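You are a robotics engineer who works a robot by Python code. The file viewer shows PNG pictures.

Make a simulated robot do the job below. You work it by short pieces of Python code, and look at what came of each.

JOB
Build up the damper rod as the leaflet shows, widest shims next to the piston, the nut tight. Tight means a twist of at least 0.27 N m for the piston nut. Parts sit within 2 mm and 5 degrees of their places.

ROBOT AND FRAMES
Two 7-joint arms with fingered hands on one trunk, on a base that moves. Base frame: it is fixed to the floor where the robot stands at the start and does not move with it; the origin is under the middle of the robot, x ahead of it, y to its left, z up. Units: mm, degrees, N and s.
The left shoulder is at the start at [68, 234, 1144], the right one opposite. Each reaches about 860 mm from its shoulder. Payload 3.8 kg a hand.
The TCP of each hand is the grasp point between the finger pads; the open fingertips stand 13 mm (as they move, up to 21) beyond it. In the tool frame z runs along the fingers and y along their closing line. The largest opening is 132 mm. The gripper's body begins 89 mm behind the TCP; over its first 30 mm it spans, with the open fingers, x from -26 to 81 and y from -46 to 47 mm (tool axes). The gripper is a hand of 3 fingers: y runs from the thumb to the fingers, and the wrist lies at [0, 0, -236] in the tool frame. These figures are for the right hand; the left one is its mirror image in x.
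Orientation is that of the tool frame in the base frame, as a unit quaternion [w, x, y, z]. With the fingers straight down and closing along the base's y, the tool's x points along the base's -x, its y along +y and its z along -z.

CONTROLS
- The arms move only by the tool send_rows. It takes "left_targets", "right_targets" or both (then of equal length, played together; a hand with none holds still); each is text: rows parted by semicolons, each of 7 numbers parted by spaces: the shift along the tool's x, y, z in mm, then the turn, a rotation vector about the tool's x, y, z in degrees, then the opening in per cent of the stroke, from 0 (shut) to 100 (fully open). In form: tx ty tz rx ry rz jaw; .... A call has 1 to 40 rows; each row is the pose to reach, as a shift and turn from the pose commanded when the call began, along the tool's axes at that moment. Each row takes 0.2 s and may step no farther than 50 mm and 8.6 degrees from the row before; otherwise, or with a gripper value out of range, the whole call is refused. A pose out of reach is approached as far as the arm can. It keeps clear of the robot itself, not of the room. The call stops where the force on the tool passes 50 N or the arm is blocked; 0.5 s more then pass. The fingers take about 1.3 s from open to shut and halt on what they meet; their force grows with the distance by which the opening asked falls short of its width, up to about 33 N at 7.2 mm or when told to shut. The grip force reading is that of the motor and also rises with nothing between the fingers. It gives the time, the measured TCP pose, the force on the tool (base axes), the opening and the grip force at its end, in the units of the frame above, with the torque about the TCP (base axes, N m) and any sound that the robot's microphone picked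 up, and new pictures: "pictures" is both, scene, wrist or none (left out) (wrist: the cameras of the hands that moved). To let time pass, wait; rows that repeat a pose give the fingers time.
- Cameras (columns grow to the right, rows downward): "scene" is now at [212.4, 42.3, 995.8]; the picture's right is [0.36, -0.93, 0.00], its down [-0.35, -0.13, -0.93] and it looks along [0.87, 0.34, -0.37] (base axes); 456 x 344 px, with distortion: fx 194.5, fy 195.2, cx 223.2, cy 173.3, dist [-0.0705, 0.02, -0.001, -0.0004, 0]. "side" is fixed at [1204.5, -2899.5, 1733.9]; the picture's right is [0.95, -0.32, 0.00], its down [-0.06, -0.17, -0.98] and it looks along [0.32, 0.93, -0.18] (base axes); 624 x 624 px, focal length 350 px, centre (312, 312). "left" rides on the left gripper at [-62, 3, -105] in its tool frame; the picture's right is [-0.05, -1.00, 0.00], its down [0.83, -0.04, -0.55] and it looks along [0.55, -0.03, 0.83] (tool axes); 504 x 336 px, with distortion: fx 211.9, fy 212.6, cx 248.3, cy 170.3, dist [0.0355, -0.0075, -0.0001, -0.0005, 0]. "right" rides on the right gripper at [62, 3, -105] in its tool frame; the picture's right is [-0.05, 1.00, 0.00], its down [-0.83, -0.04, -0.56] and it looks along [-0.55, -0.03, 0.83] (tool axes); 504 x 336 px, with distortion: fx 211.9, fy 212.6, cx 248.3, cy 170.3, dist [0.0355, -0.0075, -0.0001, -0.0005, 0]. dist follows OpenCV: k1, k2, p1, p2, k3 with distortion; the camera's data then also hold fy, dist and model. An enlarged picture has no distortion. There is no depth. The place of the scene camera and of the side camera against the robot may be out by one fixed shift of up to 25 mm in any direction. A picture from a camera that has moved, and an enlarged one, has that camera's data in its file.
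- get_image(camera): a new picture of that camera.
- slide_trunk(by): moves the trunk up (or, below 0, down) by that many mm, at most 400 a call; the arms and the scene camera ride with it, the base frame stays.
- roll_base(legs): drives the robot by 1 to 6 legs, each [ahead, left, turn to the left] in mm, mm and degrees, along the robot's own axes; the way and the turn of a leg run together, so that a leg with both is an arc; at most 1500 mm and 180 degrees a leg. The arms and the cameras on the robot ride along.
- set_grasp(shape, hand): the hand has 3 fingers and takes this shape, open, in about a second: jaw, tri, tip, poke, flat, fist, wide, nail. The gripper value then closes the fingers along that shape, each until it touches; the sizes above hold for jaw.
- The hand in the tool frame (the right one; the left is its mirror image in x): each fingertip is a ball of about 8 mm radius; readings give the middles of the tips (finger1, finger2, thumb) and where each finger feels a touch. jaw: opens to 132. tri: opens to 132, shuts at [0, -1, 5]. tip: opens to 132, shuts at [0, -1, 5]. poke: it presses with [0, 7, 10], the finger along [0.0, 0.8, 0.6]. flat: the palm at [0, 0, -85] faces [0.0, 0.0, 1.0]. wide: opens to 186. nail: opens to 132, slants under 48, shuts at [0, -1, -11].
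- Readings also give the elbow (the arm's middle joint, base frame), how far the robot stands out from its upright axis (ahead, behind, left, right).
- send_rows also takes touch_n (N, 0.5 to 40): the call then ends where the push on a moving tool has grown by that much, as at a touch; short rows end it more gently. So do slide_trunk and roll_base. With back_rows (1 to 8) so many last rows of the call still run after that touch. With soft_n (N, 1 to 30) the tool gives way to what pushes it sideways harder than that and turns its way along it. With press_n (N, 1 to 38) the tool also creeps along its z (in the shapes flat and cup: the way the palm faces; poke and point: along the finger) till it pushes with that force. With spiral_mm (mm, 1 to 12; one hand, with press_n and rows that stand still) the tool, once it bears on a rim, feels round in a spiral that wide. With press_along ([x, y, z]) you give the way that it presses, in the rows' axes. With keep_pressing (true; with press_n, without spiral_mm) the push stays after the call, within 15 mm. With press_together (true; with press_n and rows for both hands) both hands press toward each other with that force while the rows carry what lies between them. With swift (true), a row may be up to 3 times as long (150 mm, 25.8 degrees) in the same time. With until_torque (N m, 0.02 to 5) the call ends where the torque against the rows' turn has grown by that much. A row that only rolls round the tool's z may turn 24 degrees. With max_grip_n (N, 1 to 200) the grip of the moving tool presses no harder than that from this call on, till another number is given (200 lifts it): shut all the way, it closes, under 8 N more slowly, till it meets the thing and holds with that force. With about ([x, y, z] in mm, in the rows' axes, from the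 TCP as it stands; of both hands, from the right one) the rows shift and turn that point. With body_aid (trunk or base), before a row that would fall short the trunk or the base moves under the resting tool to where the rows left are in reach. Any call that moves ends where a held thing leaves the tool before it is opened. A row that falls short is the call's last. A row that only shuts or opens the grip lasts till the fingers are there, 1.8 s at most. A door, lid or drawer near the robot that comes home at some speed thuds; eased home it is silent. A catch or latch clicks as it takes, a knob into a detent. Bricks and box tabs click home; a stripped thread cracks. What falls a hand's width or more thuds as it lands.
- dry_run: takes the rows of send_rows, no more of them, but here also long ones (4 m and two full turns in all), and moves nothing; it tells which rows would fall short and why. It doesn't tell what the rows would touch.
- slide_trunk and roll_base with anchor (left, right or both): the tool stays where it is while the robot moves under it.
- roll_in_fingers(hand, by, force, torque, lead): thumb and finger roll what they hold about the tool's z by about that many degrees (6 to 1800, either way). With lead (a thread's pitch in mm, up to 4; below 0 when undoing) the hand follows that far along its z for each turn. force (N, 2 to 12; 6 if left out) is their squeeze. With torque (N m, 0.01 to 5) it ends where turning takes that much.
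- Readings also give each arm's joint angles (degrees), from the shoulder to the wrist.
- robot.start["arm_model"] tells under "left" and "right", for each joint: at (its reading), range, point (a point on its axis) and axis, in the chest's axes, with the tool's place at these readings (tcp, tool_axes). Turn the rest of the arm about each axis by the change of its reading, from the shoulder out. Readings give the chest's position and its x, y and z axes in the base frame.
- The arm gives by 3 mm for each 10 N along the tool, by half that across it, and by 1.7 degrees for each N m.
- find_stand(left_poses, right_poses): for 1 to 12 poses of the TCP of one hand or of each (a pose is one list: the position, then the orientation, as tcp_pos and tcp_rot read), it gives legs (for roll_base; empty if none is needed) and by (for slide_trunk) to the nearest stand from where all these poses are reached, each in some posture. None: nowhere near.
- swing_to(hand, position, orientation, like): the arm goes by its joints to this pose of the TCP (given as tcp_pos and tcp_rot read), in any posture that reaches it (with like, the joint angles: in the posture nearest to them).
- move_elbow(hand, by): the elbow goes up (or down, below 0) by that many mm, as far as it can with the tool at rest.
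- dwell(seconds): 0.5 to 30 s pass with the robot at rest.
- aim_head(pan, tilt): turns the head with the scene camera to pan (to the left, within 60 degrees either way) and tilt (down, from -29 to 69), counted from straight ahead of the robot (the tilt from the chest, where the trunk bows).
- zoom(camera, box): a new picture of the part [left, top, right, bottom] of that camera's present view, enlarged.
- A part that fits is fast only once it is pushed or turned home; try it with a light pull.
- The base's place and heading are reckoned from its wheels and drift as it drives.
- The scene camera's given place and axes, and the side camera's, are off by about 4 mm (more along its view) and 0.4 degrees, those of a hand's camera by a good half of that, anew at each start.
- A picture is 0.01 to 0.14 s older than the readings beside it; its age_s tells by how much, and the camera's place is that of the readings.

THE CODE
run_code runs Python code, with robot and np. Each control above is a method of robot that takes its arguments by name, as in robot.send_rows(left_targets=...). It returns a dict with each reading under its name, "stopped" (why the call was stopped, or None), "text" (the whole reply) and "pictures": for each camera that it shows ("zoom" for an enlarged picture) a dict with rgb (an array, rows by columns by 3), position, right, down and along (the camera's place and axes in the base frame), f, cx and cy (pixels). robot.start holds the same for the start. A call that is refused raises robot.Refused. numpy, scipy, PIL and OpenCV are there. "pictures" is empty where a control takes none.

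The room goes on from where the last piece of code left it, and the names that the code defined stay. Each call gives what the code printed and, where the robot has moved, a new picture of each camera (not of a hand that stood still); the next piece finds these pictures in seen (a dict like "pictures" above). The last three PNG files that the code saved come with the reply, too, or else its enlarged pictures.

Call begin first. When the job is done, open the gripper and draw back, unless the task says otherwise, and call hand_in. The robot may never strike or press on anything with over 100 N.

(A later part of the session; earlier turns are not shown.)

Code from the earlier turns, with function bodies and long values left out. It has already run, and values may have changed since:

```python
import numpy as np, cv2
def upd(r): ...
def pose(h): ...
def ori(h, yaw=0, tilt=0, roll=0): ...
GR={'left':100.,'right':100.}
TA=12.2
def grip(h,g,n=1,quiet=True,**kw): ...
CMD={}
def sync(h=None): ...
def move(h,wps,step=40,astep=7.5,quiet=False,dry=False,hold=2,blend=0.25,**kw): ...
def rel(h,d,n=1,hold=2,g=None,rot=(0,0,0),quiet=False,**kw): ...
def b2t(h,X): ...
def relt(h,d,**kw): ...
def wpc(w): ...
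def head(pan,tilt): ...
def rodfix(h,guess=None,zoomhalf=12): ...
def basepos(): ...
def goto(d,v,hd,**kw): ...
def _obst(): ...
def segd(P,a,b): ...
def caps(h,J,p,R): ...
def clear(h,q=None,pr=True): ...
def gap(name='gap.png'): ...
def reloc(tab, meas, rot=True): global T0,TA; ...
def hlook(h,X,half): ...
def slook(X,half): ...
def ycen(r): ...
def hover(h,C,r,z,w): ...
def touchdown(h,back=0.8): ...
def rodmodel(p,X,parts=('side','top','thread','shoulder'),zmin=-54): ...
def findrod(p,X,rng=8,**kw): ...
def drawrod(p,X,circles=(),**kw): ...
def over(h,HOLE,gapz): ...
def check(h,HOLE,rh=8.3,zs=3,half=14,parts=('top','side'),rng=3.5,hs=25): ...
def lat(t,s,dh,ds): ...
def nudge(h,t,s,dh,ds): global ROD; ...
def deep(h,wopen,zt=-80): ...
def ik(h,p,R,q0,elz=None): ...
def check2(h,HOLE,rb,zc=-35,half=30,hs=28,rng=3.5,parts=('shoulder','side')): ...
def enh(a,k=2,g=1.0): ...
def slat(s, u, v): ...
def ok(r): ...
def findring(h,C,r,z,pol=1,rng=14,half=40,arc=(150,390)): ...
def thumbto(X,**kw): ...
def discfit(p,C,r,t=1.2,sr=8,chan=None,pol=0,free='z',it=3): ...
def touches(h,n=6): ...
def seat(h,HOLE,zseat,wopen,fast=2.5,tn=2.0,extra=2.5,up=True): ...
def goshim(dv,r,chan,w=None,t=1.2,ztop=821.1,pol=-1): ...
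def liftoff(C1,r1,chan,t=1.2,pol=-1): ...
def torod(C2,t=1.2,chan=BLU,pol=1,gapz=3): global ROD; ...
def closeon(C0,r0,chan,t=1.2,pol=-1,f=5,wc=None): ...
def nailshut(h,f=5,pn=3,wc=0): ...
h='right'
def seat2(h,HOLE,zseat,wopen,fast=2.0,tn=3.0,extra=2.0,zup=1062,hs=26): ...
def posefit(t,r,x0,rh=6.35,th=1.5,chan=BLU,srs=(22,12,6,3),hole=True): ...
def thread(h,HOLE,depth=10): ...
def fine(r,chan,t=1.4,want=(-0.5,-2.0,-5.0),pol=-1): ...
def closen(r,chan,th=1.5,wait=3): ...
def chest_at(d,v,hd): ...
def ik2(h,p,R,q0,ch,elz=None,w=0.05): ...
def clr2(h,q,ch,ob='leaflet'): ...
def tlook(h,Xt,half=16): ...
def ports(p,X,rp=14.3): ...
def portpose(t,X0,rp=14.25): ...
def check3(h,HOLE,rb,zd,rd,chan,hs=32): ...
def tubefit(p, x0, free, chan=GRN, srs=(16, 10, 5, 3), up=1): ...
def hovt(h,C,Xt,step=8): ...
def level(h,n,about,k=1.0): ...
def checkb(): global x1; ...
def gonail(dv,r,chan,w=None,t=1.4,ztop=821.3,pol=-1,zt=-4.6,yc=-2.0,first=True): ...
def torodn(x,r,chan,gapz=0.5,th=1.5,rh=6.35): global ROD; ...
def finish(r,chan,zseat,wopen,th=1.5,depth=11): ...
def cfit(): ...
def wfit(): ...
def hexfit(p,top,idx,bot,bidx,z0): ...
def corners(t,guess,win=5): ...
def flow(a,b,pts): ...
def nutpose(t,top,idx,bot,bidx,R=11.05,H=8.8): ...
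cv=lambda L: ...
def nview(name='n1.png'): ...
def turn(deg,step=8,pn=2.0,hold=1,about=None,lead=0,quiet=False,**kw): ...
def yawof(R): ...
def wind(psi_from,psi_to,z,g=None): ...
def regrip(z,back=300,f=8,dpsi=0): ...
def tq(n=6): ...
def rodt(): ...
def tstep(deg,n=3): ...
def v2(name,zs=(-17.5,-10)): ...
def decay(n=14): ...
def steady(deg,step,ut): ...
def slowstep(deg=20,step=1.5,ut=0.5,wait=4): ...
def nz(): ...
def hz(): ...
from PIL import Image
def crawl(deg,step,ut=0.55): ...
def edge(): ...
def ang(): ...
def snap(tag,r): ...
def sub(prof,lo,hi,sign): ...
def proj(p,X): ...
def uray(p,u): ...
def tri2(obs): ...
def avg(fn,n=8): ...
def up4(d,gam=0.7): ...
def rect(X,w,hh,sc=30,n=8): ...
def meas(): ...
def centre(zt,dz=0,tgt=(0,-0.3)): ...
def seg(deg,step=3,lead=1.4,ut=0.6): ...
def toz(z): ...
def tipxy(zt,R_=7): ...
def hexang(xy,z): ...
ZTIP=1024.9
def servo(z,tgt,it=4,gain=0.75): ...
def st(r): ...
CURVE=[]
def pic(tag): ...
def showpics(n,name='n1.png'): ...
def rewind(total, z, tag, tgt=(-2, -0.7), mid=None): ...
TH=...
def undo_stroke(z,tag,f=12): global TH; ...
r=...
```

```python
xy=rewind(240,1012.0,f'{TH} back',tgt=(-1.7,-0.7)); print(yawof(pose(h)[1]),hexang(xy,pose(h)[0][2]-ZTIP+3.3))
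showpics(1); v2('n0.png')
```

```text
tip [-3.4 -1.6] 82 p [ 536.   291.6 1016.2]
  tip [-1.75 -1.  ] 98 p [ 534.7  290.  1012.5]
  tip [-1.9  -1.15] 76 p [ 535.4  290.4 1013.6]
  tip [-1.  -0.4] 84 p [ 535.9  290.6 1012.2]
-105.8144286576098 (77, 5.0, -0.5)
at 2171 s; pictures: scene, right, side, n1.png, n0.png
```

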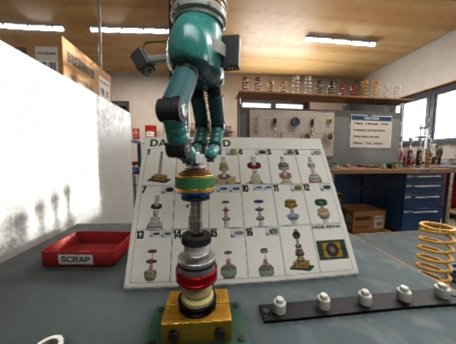

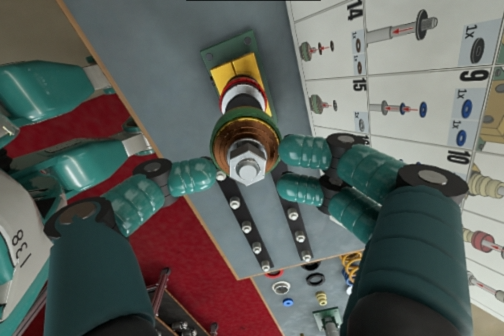

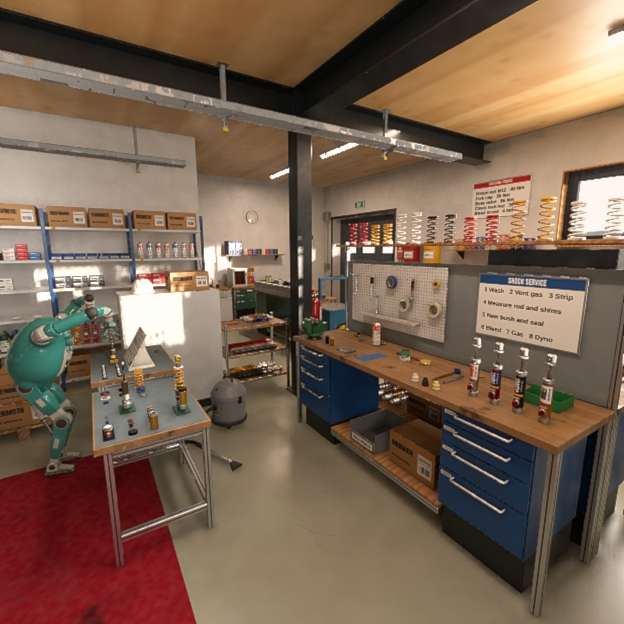

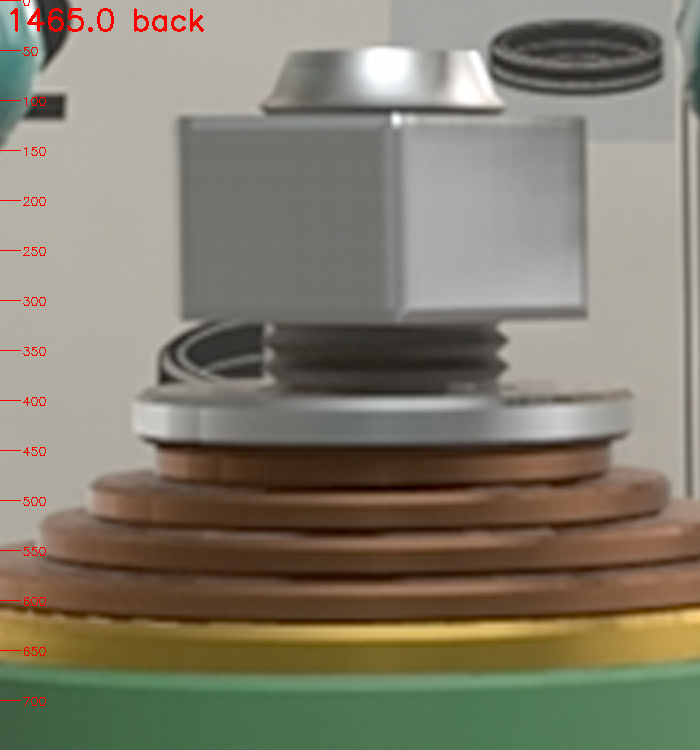

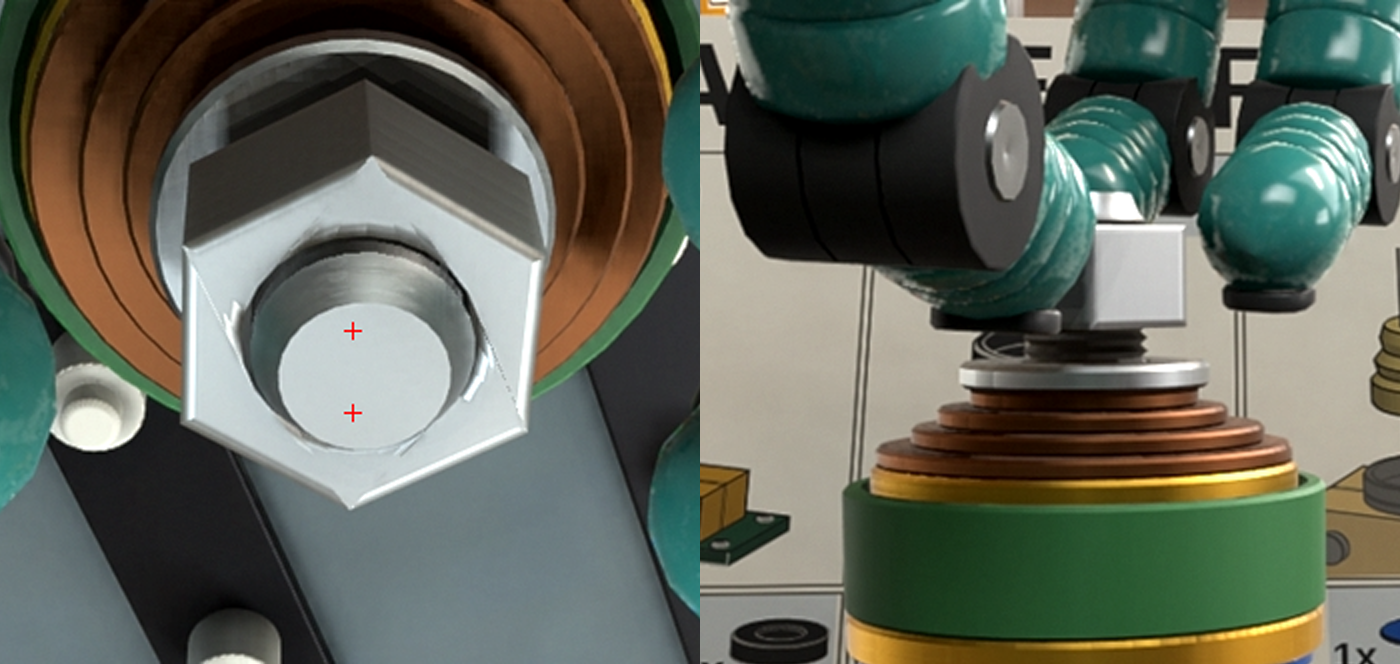

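```python
turn(3,step=3,pn=0,hold=1,quiet=True)
r=grip(h,0,n=4,max_grip_n=8); r=grip(h,0,n=5,max_grip_n=12); r=upd(robot.dwell(seconds=1.5)); sync(h); st(r)
r=rel(h,[0,0,1.5],n=3,quiet=True); r=upd(robot.dwell(seconds=1.5)); sync(h); st(r)
FR=[nz()]
for i in range(4):
    r=seg(-55,step=4,lead=1.25); TH+=55
    r2=upd(robot.dwell(seconds=1)); print('   mean F',r2['right_mean force'],pose(h)[0][2]); FR.append(nz())
    if r['bad']: break
Image.fromarray(np.hstack([enh(a,2)[130:430,340:620] for a in FR]).astype(np.uint8)).save('n2.png')
v2('n0.png')
```

```text
11.9 [0.77, -2.38, 0.72] [0.01, 0.0, -0.01] [[6.1, 8.7, -5.0], [-7.2, 4.1, -3.7], [-0.7, -10.6, -7.9]] [[13.1, 14.1, -11.5], [-11.6, 8.8, -10.0], [-0.1, -16.2, -12.3]] [ 535.5  288.4 1011.7]
11.9 [0.54, -3.07, 0.22] [-0.01, 0.0, -0.03] [[7.5, 8.2, -5.4], [-7.2, 3.3, -3.8], [-0.8, -9.8, -7.9]] [[13.1, 14.1, -11.5], [-11.6, 8.8, -10.0], [-0.1, -16.2, -12.3]] [ 535.5  288.4 1011.7]
psi -54.2 p [ 535.4  291.8 1011.5] Tz 0.01 F [2.9, -2.7, -1.0] gf 12.0 fy [ 14.1   8.8 -16.2] q7 37.8 stop None heard None
   mean F [2.57, -2.69, -0.17] 1011.6
psi 1.0 p [ 534.5  291.6 1013.4] Tz -0.05 F [3.7, 0.1, 0.5] gf 12.1 fy [ 12.9   8.8 -16.2] q7 -18.0 stop None heard None
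   mean F [3.12, -0.38, 0.53] 1013.3
psi 56.2 p [ 533.2  291.5 1012.8] Tz 0.0 F [0.2, 3.1, 0.4] gf 12.2 fy [ 12.9   8.8 -15.8] q7 -72.3 stop None heard None
   mean F [0.21, 2.54, -0.02] 1012.8
psi 110.9 p [ 533.3  290.5 1013.1] Tz 0.0 F [-0.4, 0.9, 0.6] gf 8.3 fy [ 12.9   8.8 -17.2] q7 -124.7 stop None heard None
   mean F [-0.04, 0.13, -0.17] 1012.8
at 2195 s; pictures: scene, right, side, n2.png, n0.png
```

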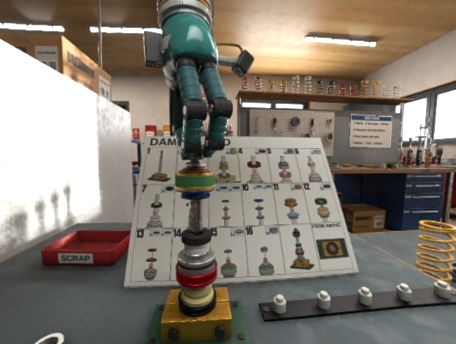

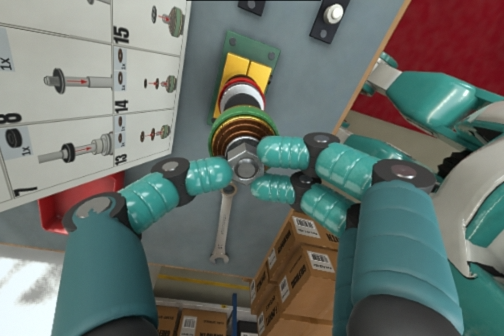

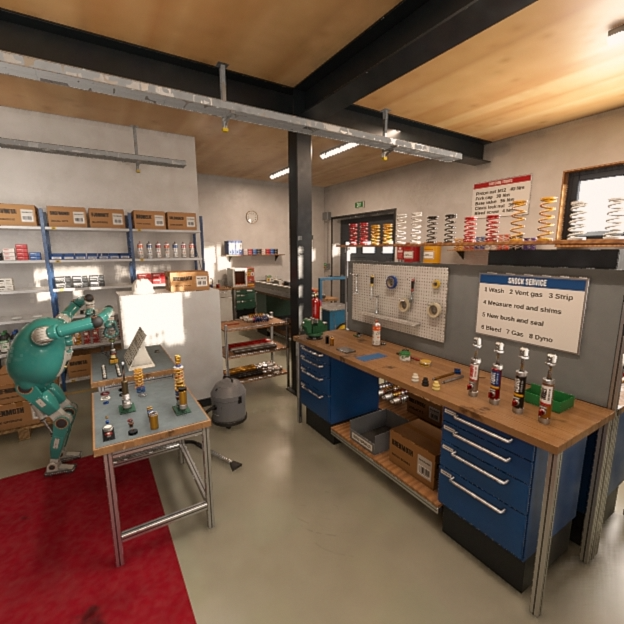

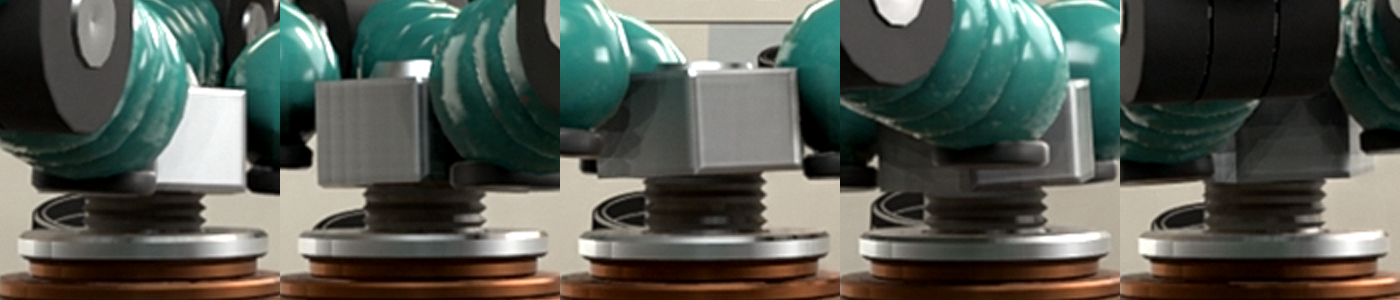

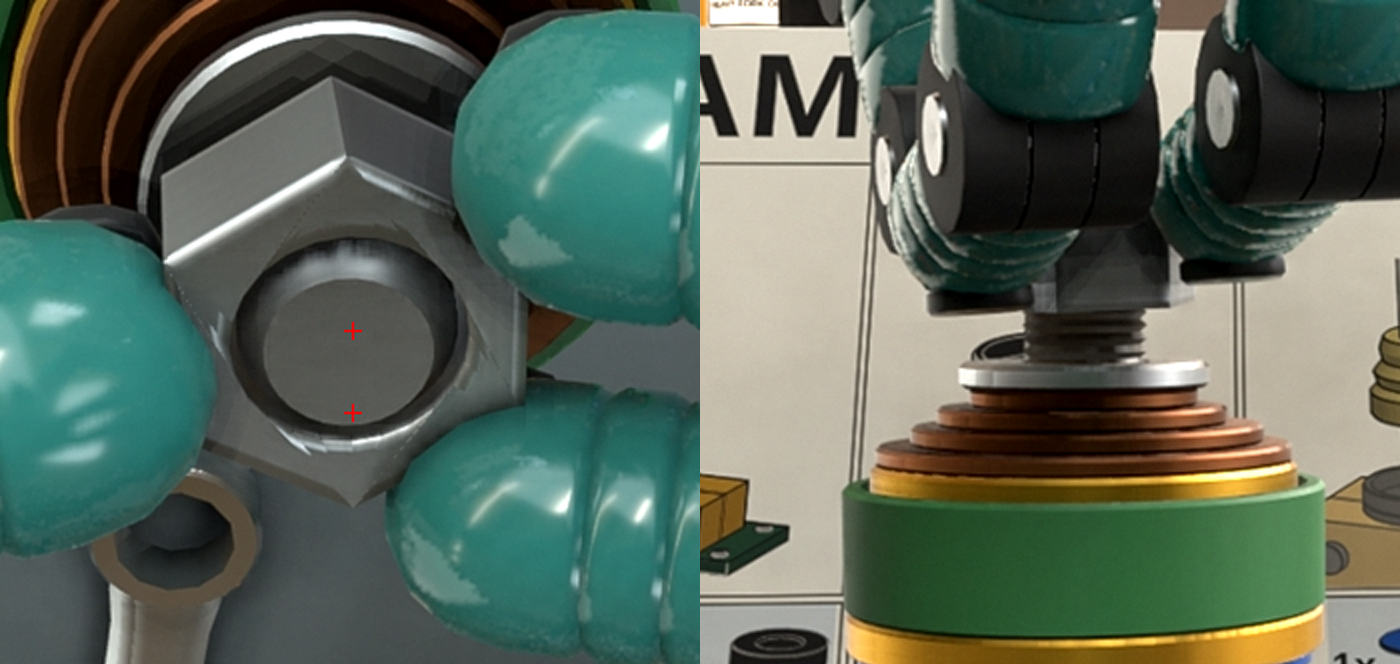

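```python
r=rel(h,[0,0,-2.5],n=4,touch_n=1.5); sync(h); r=upd(robot.dwell(seconds=1)); st(r)
grip(h,wpc(32),n=4); sync(h); r=upd(robot.dwell(seconds=1)); print(r.get('heard'))
turn(-23,step=8,pn=0,hold=2,touch_n=5,quiet=True)
xy=servo(1012.0,(-1.7,-0.7),it=4,gain=0.6); print(yawof(pose(h)[1]),hexang(xy,pose(h)[0][2]-ZTIP+3.3))
v2('n0.png')
```

```text
stop=Y:stopped in row 3 (right hand): the force on the tool changed by as much as was asked; the commanded pose now l p=[ 533.7  289.  1014.6] F=[0.2, 0.9, 0.2] T=[0.0, 0.01, 0.01] w=8.9 gf=9.1
   | right_touch: [[6.8, 8.3, -5.4], [-6.9, 4.6, -4.8], [-1.2, -10.2, -9.5]]
12.1 [-2.03, 1.32, -0.04] [-0.03, -0.04, -0.02] [[6.9, 8.2, -4.9], [-7.8, 4.0, -3.7], [-1.4, -9.9, -7.8]] [[11.9, 12.9, -11.6], [-11.6, 8.8, -10.0], [-0.5, -17.2, -11.6]] [ 533.8  289.  1014.7]
None
  tip [-1.9 -0.7] 71 p [ 533.6  290.  1013.7]
  tip [-1.9  -0.55] 64 p [ 534.7  289.7 1013. ]
  tip [-1.45  0.2 ] 61 p [ 534.8  291.2 1012.2]
  tip [-1.6  -0.55] 70 p [ 535.5  290.9 1011.5]
134.15448290432153 (79, 1.5, 0.5)
at 2206 s; pictures: scene, right, side, n0.png
```

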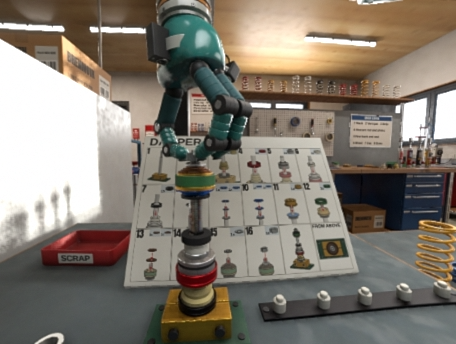

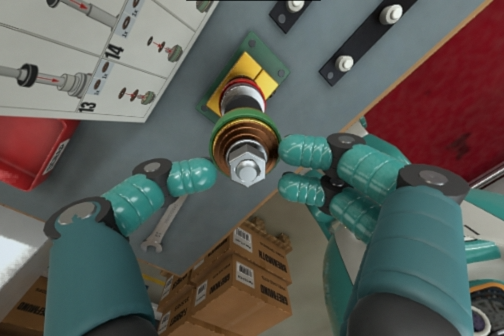

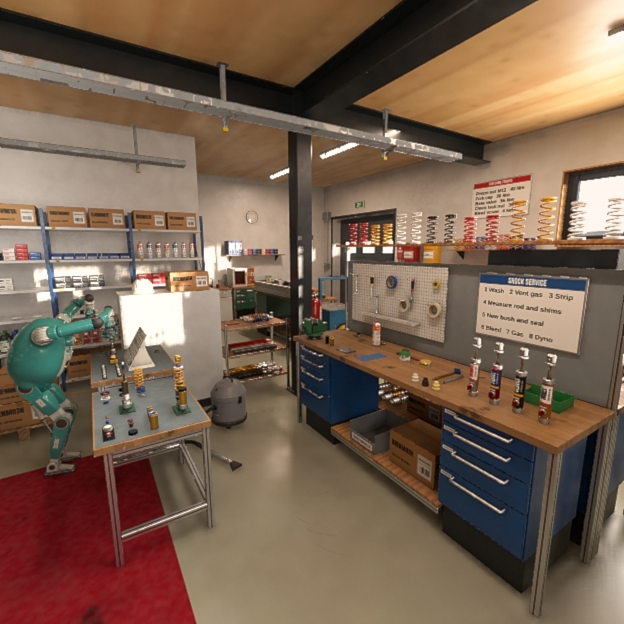

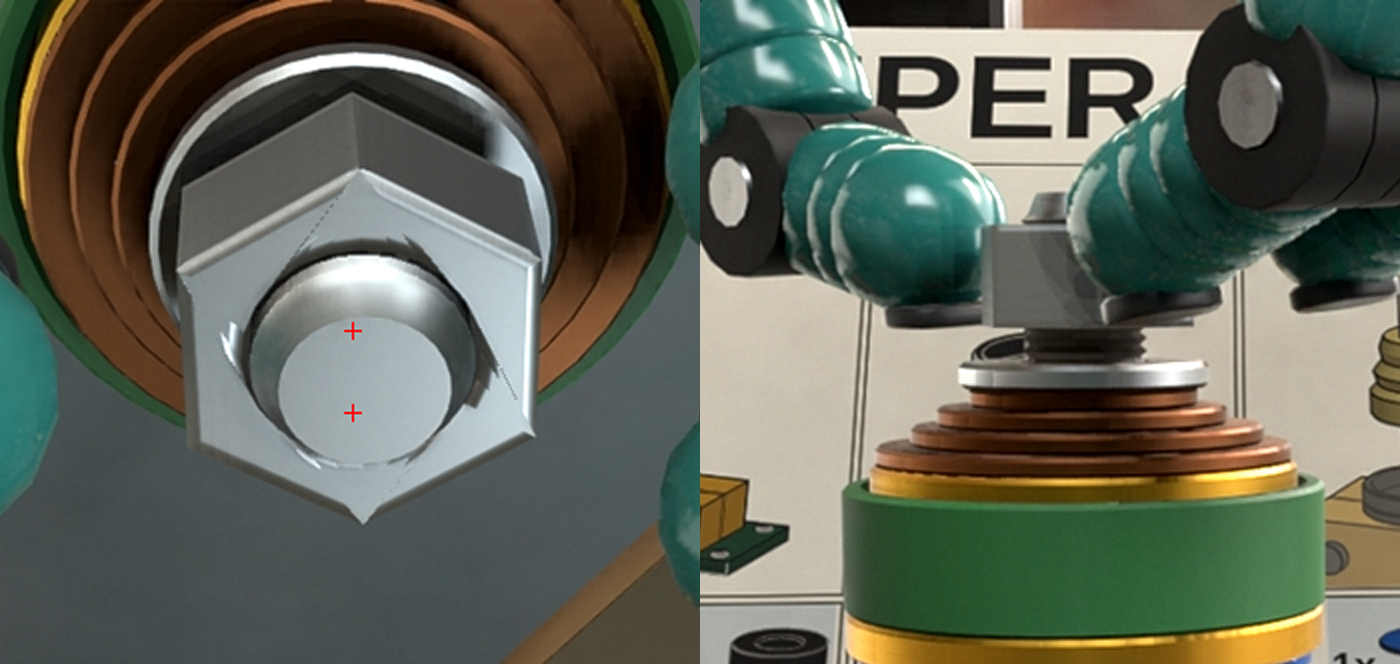

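```python
print(pose(h)[1][:,2])
def level_():
    sync(h); p0,R0=CMD[h]; move(h,[(p0,ori(h,TA+yawof(R0)),GR[h])],quiet=True); sync(h)
level_(); xy=servo(1011.9,(-1.6,-0.7),it=3,gain=0.6); print(pose(h)[1][:,2])
r=grip(h,0,n=4,max_grip_n=8); r=grip(h,0,n=5,max_grip_n=14); r=upd(robot.dwell(seconds=1.5)); sync(h); st(r)
FW=0; FC=[]
for i in range(4):
    r=turn(60,step=6,pn=2.0,hold=0,lead=1.25,quiet=True,until_torque=0.12); FW+=60
    print(round(yawof(pose(h)[1]),1),pose(h)[0],r['right_ft_torque'],r['right_force'],r['stopped'],r.get('heard'))
    if r['stopped']: break
v2('n0.png')
```

```text
[ 0.02 -0.07 -1.  ]
  tip [-2.65 -1.6 ] 60 p [ 535.5  290.4 1011.6]
  tip [-0.7 -1.6] 70 p [ 533.3  290.6 1011.8]
  tip [-1.9 -1. ] 61 p [ 533.8  290.3 1012.4]
[ 0.  0. -1.]
14.3 [0.07, 0.26, 0.31] [0.01, 0.0, 0.0] [[6.5, 6.7, -6.6], [-6.7, 7.6, -7.4], [-2.4, -9.4, -8.7]] [[12.2, 12.1, -11.4], [-12.5, 10.7, -10.5], [-0.5, -15.5, -13.3]] [ 533.9  290.2 1012.6]
74.0 [ 533.8  290.  1012.3] [0.0, 0.07, 0.02] [-0.9, -2.3, 0.5] None None
14.0 [ 533.6  290.5 1012.4] [0.03, 0.02, 0.02] [1.8, -0.8, 2.7] None None
-46.1 [ 533.9  290.6 1012.4] [0.07, 0.0, 0.02] [1.0, 0.5, 3.2] None None
-106.0 [ 534.3  290.5 1012.3] [-0.02, 0.0, 0.06] [-0.8, 0.3, 0.7] None None
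at 2225 s; pictures: scene, right, side, n0.png
```

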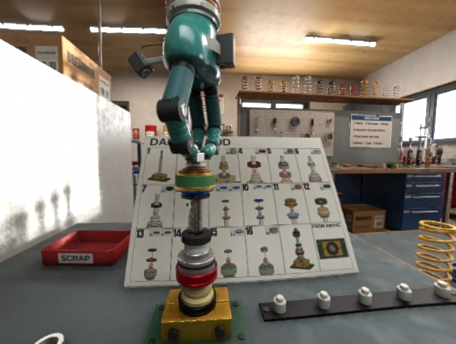

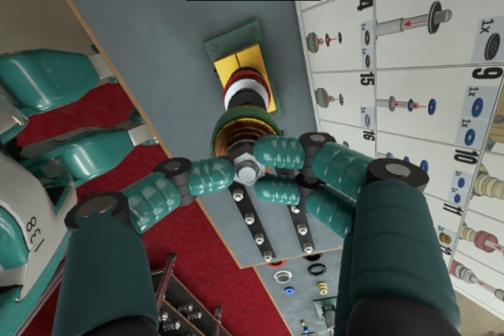

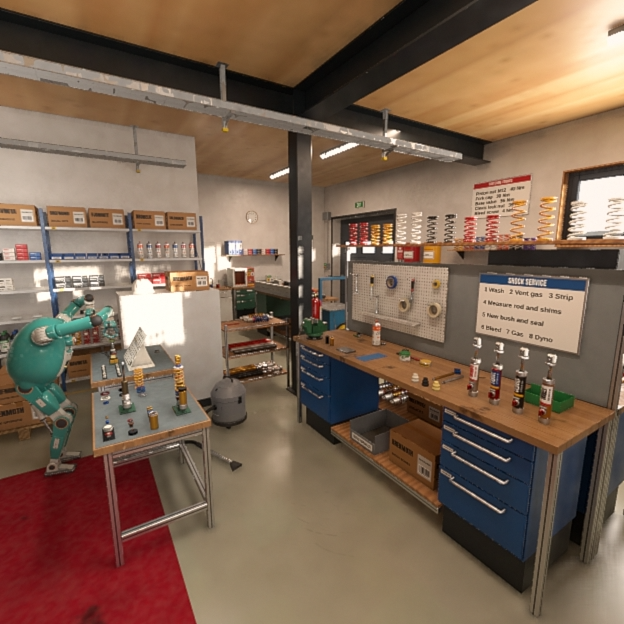

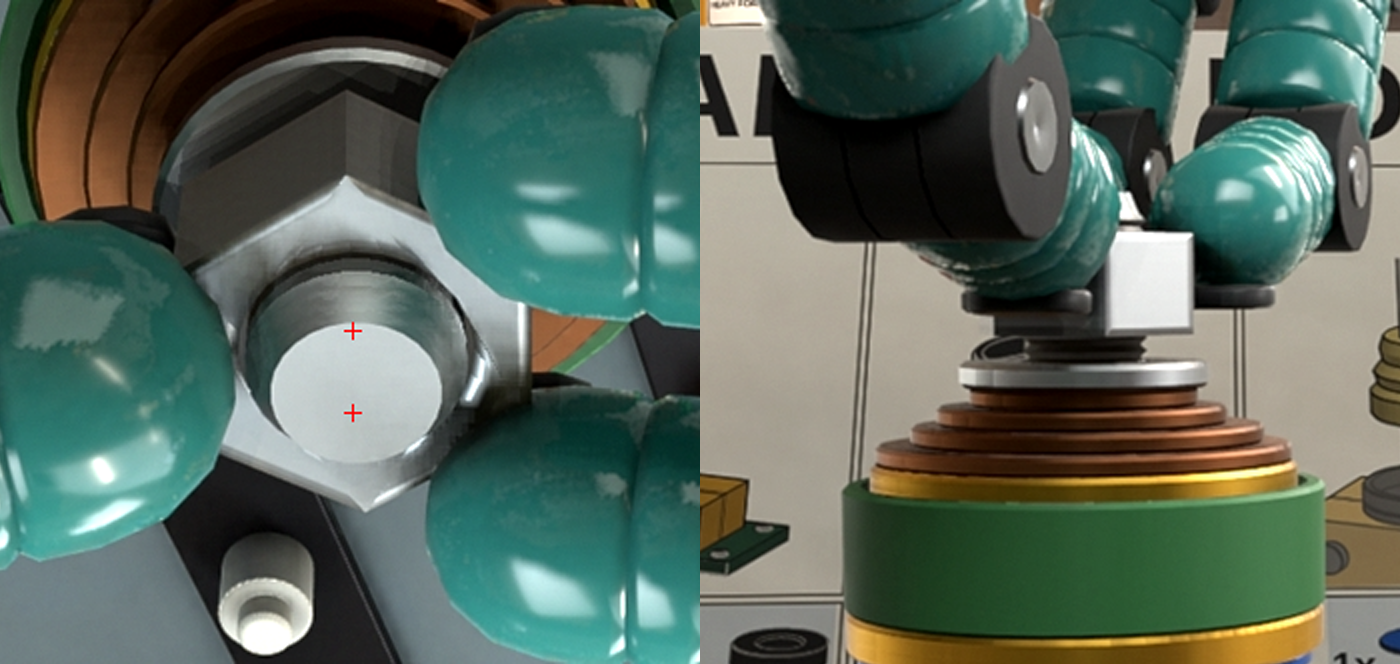

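```python
def fwd_regrip(z,tag,f=14,total=-240,tgt=(-1.5,-0.7)):
    grip(h,wpc(32),n=4); sync(h); rel(h,[0,0,1.5],n=2,quiet=True); level_()
    psi=yawof(pose(h)[1]); first=psi
    turn(first,step=8,pn=0,hold=2,touch_n=5,quiet=True); pic(tag)
    turn(total-first,step=8,pn=0,hold=2,touch_n=5,quiet=True); level_()
    xy=servo(z,tgt,it=5,gain=0.6); print(yawof(pose(h)[1]),hexang(xy,pose(h)[0][2]-ZTIP+(1015.3-z)))
    if f:
        r=grip(h,0,n=4,max_grip_n=8); r=grip(h,0,n=5,max_grip_n=f); r=upd(robot.dwell(seconds=1)); sync(h); st(r)
def fwd(deg,step,ut):
    global FW
    p0=yawof(pose(h)[1]); r=seg(deg,step=step,lead=1.25,ut=ut); d=(p0-yawof(pose(h)[1])+90)%360-90; FW+=d; FC.append((round(FW),r['right_ft_torque'][2],step*5,bool(r['stopped']))); return r
fwd_regrip(1011.0,f'{FW} fwd')
for i in range(4):
    r=fwd(60,8,0.1)
    if r['bad']: break
if not r['bad']:
    fwd_regrip(1010.2,f'{round(FW)} fwd')
    for i in range(4):
        r=fwd(60,8,0.1)
        if r['bad']: break
showpics(2); v2('n0.png'); print(FC)
```

```text
tip [-2.35 -1.3 ] 60 p [ 535.4  289.9 1013.7]
  tip [-1.   -0.55] 65 p [ 535.4  291.3 1011.7]
  tip [-0.4  -0.55] 68 p [ 534.9  290.4 1009.8]
  tip [-2.2 -1.3] 60 p [ 534.1  290.6 1012.5]
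  tip [-0.55 -0.55] 67 p [ 534.1  290.8 1010.2]
133.97620650840582 (87, 1.0, 0.5)
9.4 [-0.37, -1.33, 0.36] [-0.03, 0.03, -0.01] [[6.9, 7.7, -4.7], [-7.5, 6.5, -4.8], [-0.6, -9.1, -11.1]] [[11.2, 13.9, -10.6], [-11.8, 10.5, -11.3], [0.6, -16.0, -12.6]] [ 534.   290.5 1010.4]
psi 74.1 p [ 534.3  290.7 1010.2] Tz 0.01 F [-0.3, -2.2, 0.6] gf 11.0 fy [ 13.9  10.5 -16. ] q7 -86.9 stop None heard None
psi 13.9 p [ 535.6  291.2 1010.7] Tz 0.0 F [0.1, -2.7, -0.6] gf 13.7 fy [ 13.9  10.5 -16. ] q7 -27.7 stop None heard None
psi -45.9 p [ 536.1  290.7 1010.5] Tz 0.02 F [0.1, -1.3, -0.8] gf 9.7 fy [ 13.9  10.5 -16. ] q7 31.6 stop None heard None
psi -106.4 p [ 535.1  291.4 1009.4] Tz 0.03 F [-0.3, -4.3, 0.6] gf 14.4 fy [ 12.4  10.5 -16. ] q7 91.4 stop None heard None
  tip [-1.75  0.05] 63 p [ 535.2  290.9 1012.1]
  tip [-1.3  -0.85] 53 p [ 533.7  291.2 1010.4]
134.0869173570905 (78, -3.5, 0)
10.3 [-0.9, -1.26, 0.0] [-0.03, 0.05, 0.0] [[7.3, 7.1, -4.9], [-7.6, 6.2, -4.7], [0.4, -9.9, -11.1]] [[12.1, 12.7, -9.8], [-12.0, 10.6, -11.0], [0.0, -15.9, -11.9]] [ 533.5  290.8 1010.3]
psi 74.0 p [ 533.7  291.4 1010.7] Tz 0.06 F [-1.5, -1.0, -0.7] gf 10.1 fy [ 12.7  11.3 -15.9] q7 -86.9 stop None heard None
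psi 13.9 p [ 535.   291.2 1010.9] Tz 0.05 F [0.8, 0.1, 0.9] gf 9.2 fy [ 12.4  11.3 -15.9] q7 -27.2 stop None heard None
psi -46.0 p [ 534.7  290.8 1009.7] Tz 0.01 F [2.4, -0.3, 0.6] gf 14.0 fy [ 12.4  11.3 -15.9] q7 32.0 stop None heard None
psi -106.4 p [ 534.8  290.3 1011.5] Tz 0.01 F [1.2, -3.0, -0.4] gf 13.9 fy [ 12.4  11.3 -16.5] q7 90.8 stop None heard None
[(300, 0.01, 40, False), (360, 0.0, 40, False), (420, 0.02, 40, False), (480, 0.03, 40, False), (540, 0.06, 40, False), (600, 0.05, 40, False), (660, 0.01, 40, False), (721, 0.01, 40, False)]
at 2280 s; pictures: scene, side, n1.png, n0.png
```

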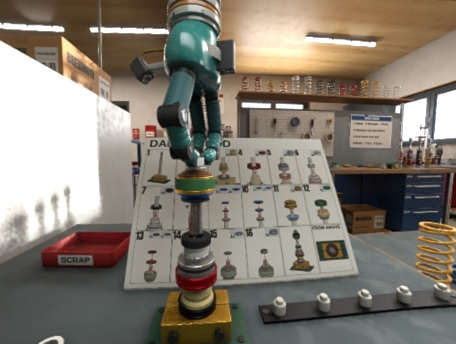

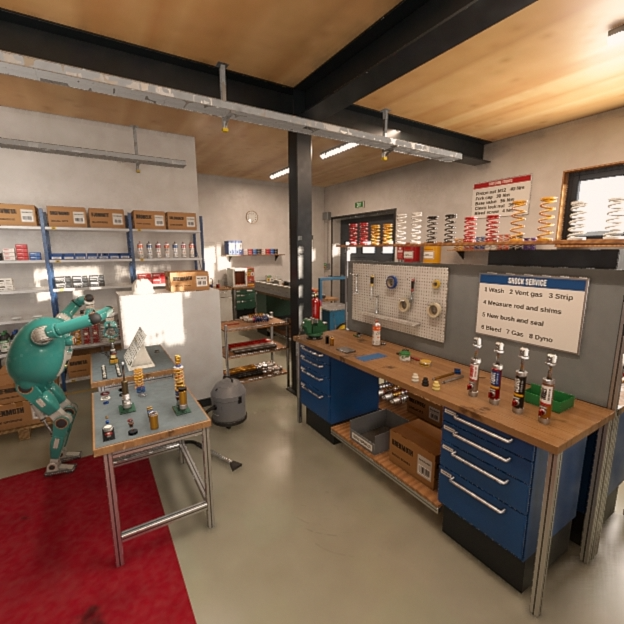

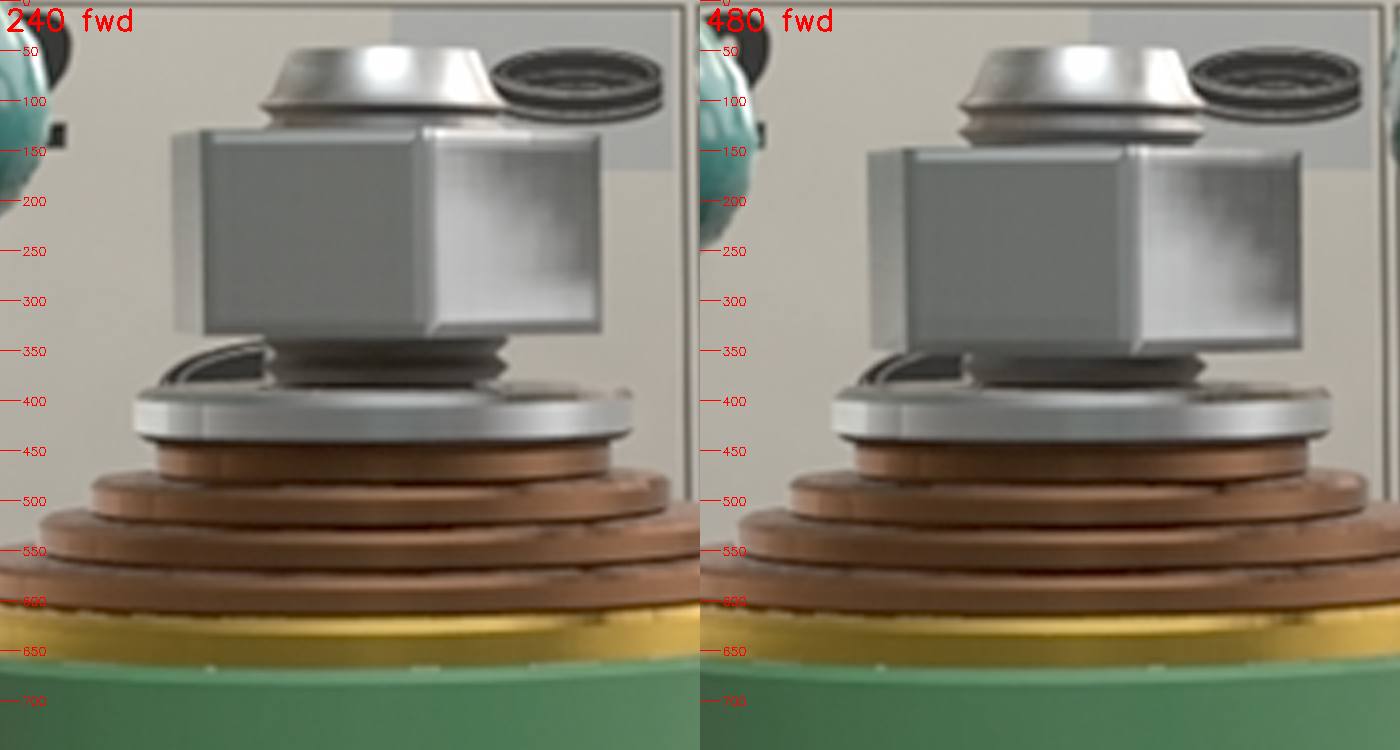

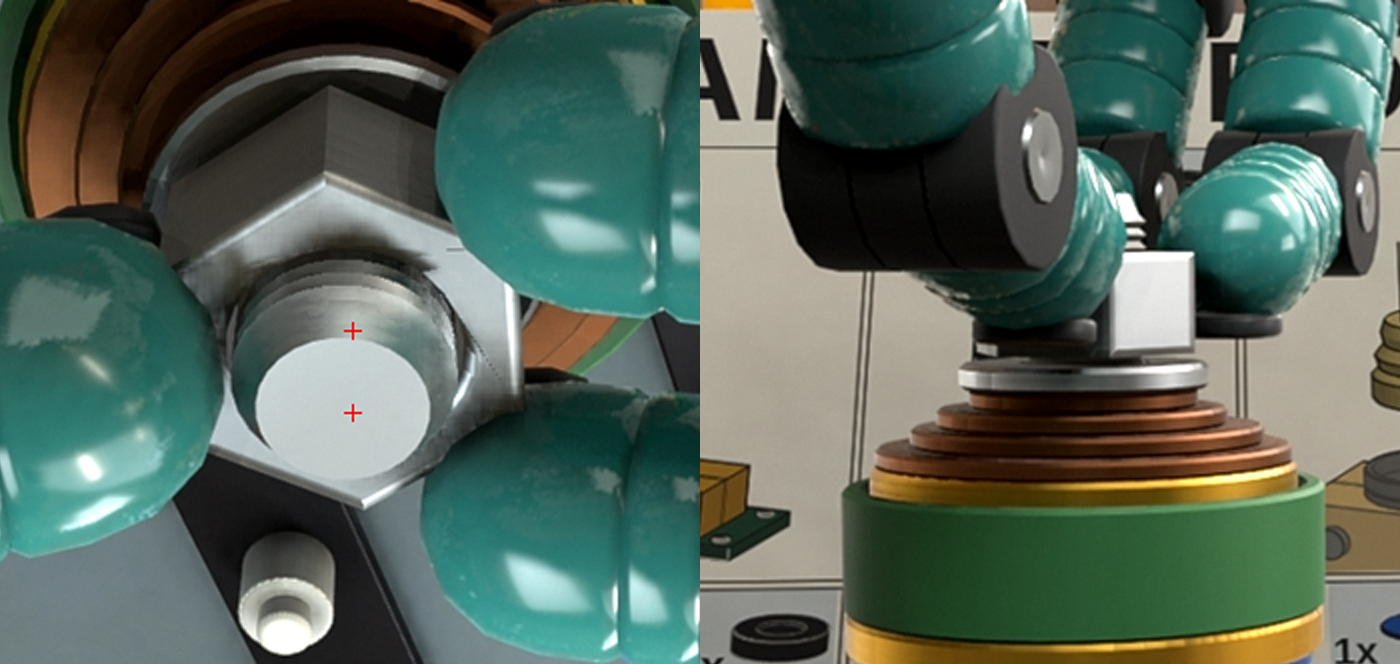

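```python
fwd_regrip(1009.3,f'{round(FW)} fwd',total=-240)
for i in range(4):
    r=fwd(60,8,0.1)
    if r['bad']: break
if not r['bad']:
    fwd_regrip(1008.5,f'{round(FW)} fwd',f=20)
    for i in range(6):
        r=fwd(40,6,0.2)
        if r['bad']: break
showpics(2); v2('n0.png'); print(FC)
```

```text
tip [-1.3 -0.1] 52 p [ 533.7  291.7 1011.9]
  tip [-2.05 -0.85] 47 p [ 535.3  289.5 1010.9]
  tip [-2.8  -0.85] 36 p [ 534.9  290.5 1011.1]
  tip [-0.55 -1.15] 47 p [ 533.2  289.9 1008.2]
  tip [-0.55 -1.15] 46 p [ 533.2  289.9 1008.2]
134.08650413878428 (85, -5.0, 0)
9.7 [-1.02, -0.68, -0.12] [-0.02, 0.08, -0.01] [[7.2, 9.2, -5.8], [-7.2, 4.2, -5.9], [0.5, -9.6, -12.3]] [[12.0, 13.4, -9.5], [-11.4, 8.9, -11.5], [-0.3, -16.0, -11.7]] [ 533.1  290.2 1008.4]
psi 73.7 p [ 534.8  292.1 1009.2] Tz -0.01 F [-0.3, 1.9, 1.3] gf 13.9 fy [ 13.4   8.9 -16. ] q7 -87.0 stop None heard None
psi 13.7 p [ 536.4  290.8 1007.2] Tz -0.01 F [4.5, 1.5, -0.4] gf 14.2 fy [ 13.4   8.9 -16. ] q7 -26.8 stop None heard None
psi -46.3 p [ 536.3  290.1 1007.3] Tz 0.04 F [4.6, -2.8, 0.3] gf 14.0 fy [ 14.2   8.9 -16. ] q7 32.5 stop None heard None
psi -106.0 p [ 536.4  288.1 1008.1] Tz 0.02 F [-0.7, -4.3, -0.5] gf 13.9 fy [ 13.8   8.9 -16. ] q7 91.8 stop None heard None
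  tip [-1.3 -0.7] 64 p [ 535.   291.2 1010.8]
  tip [-1.6   0.05] 69 p [ 536.2  290.5 1007.9]
  tip [-1.6  -1.45] 71 p [ 535.1  291.2 1008.1]
  tip [-0.4  -0.55] 69 p [ 535.5  291.5 1007.4]
  tip [-2.05  0.05] 64 p [ 535.1  291.2 1009.7]
133.97562752010103 (92, -4.0, 0)
20.0 [0.17, -2.62, 0.01] [-0.04, 0.04, 0.03] [[7.4, 7.5, -4.4], [-7.0, 7.1, -3.6], [1.5, -9.3, -7.7]] [[12.2, 13.1, -11.0], [-11.1, 12.5, -10.2], [-0.7, -14.9, -11.5]] [ 535.4  291.3 1010.1]
psi 93.8 p [ 535.4  291.2 1010.1] Tz 0.01 F [-2.0, -3.0, -0.2] gf 20.4 fy [ 13.1  12.5 -16.2] q7 -106.6 stop None heard None
psi 53.9 p [ 535.3  291.3 1009.9] Tz 0.03 F [0.6, 0.4, 0.4] gf 13.7 fy [ 13.1   9.9 -16.2] q7 -67.0 stop None heard None
psi 14.3 p [ 535.3  291.5 1009.7] Tz 0.05 F [0.9, 0.1, -0.1] gf 18.0 fy [ 12.6   9.9 -16.2] q7 -27.6 stop None heard None
psi -25.8 p [ 535.7  291.6 1009.5] Tz 0.04 F [-0.2, -0.1, 0.2] gf 17.8 fy [ 12.6   9.9 -16.2] q7 12.1 stop None heard None
psi -66.0 p [ 534.9  290.9 1008.2] Tz 0.07 F [-1.4, -2.1, 0.4] gf 19.9 fy [ 12.6   9.9 -16.2] q7 51.6 stop None heard None
psi -105.8 p [ 534.9  290.5 1008.1] Tz 0.11 F [-0.1, -2.0, 0.4] gf 19.7 fy [ 12.6   9.9 -16.2] q7 91.3 stop None heard None
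[(300, 0.01, 40, False), (360, 0.0, 40, False), (420, 0.02, 40, False), (480, 0.03, 40, False), (540, 0.06, 40, False), (600, 0.05, 40, False), (660, 0.01, 40, False), (721, 0.01, 40, False), (781, -0.01, 40, False), (841, -0.01, 40, False), (901, 0.04, 40, False), (961, 0.02, 40, False), (1001, 0.01, 30, False), (1041, 0.03, 30, False), (1081, 0.05, 30, False), (1121, 0.04, 30, False), (1161, 0.07, 30, False), (1201, 0.11, 30, False)]
at 2343 s; pictures: scene, side, n1.png, n0.png
```

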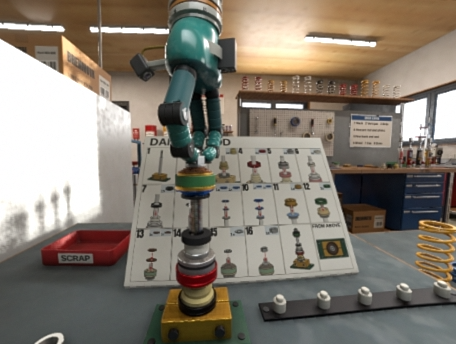

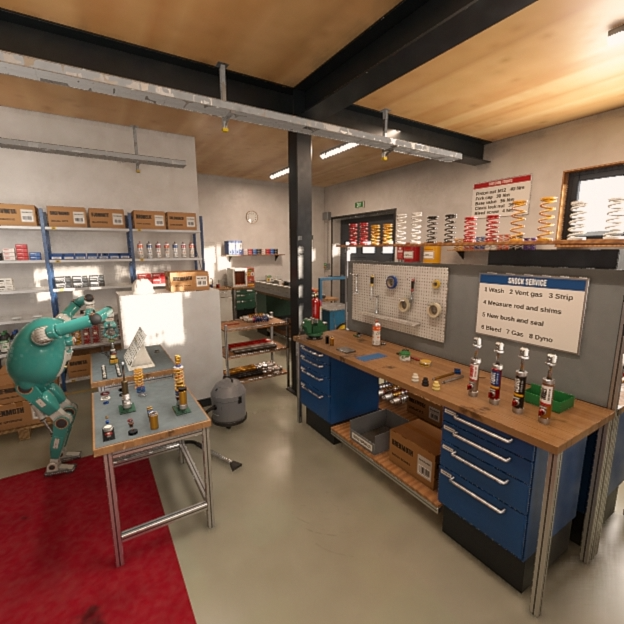

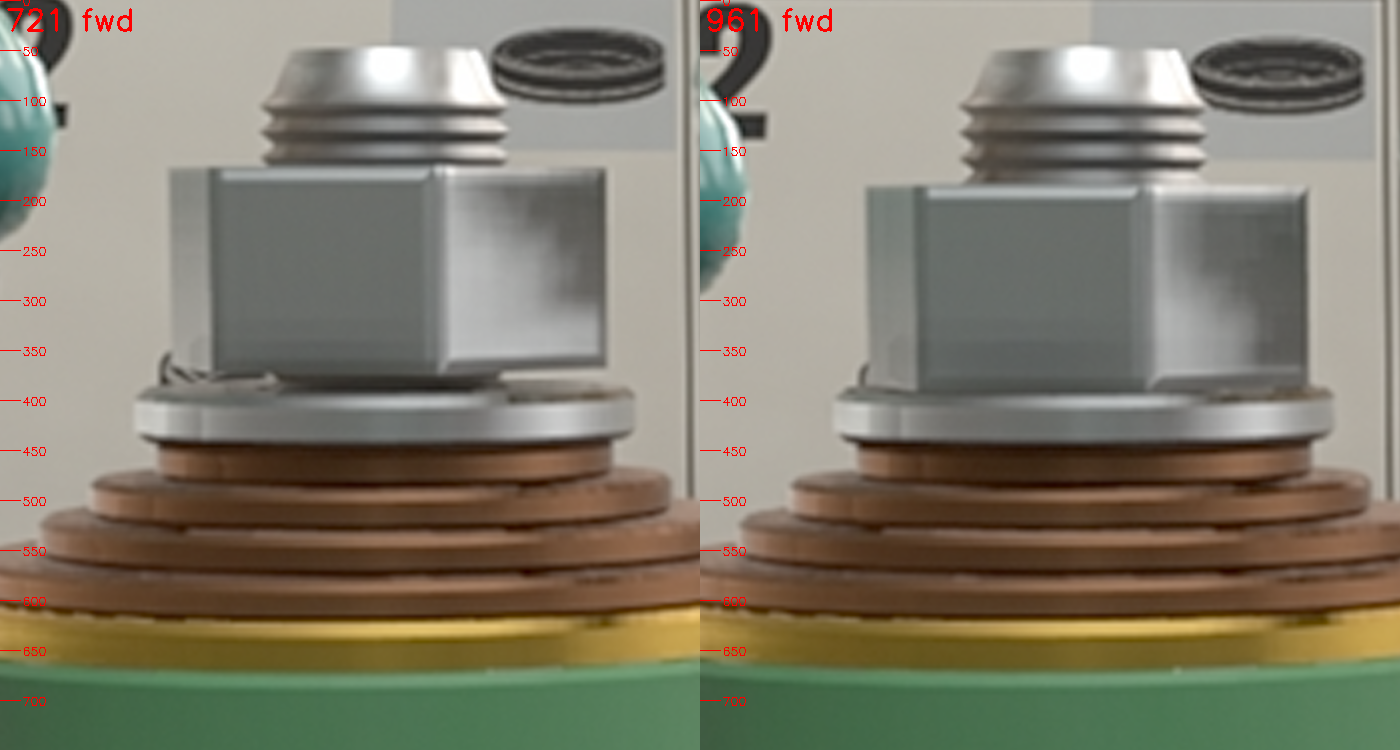

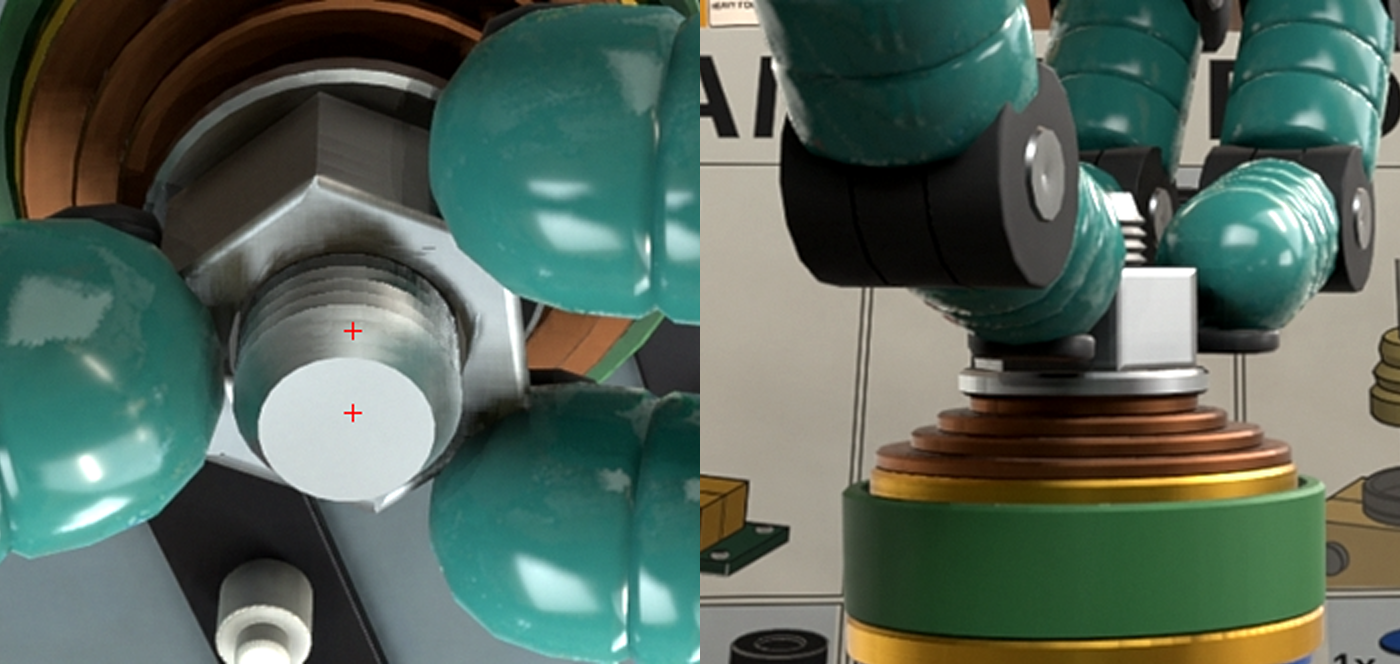

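```python
fwd_regrip(1008.0,f'{round(FW)} fwd',f=0,total=-187)
showpics(1); v2('n0.png'); print(pose(h)[0],tipxy(pose(h)[0][2]-ZTIP))
```

```text
tip [-1.45 -1.  ] 55 p [ 535.1  291.4 1009.4]
  tip [-1.3 -1. ] 55 p [ 535.   291.4 1009.4]
  tip [-2.05 -1.15] 43 p [ 535.1  291.6 1009.4]
  tip [-0.85 -1.15] 40 p [ 535.   292.  1008.3]
  tip [-0.7   0.05] 53 p [ 534.8  290.9 1006.7]
81.1034825563686 (72, -1.5, -0.5)
[ 534.8  290.9 1006.7] (array([-0.7, -0.1]), 55)
at 2359 s; pictures: scene, right, side, n1.png, n0.png
```

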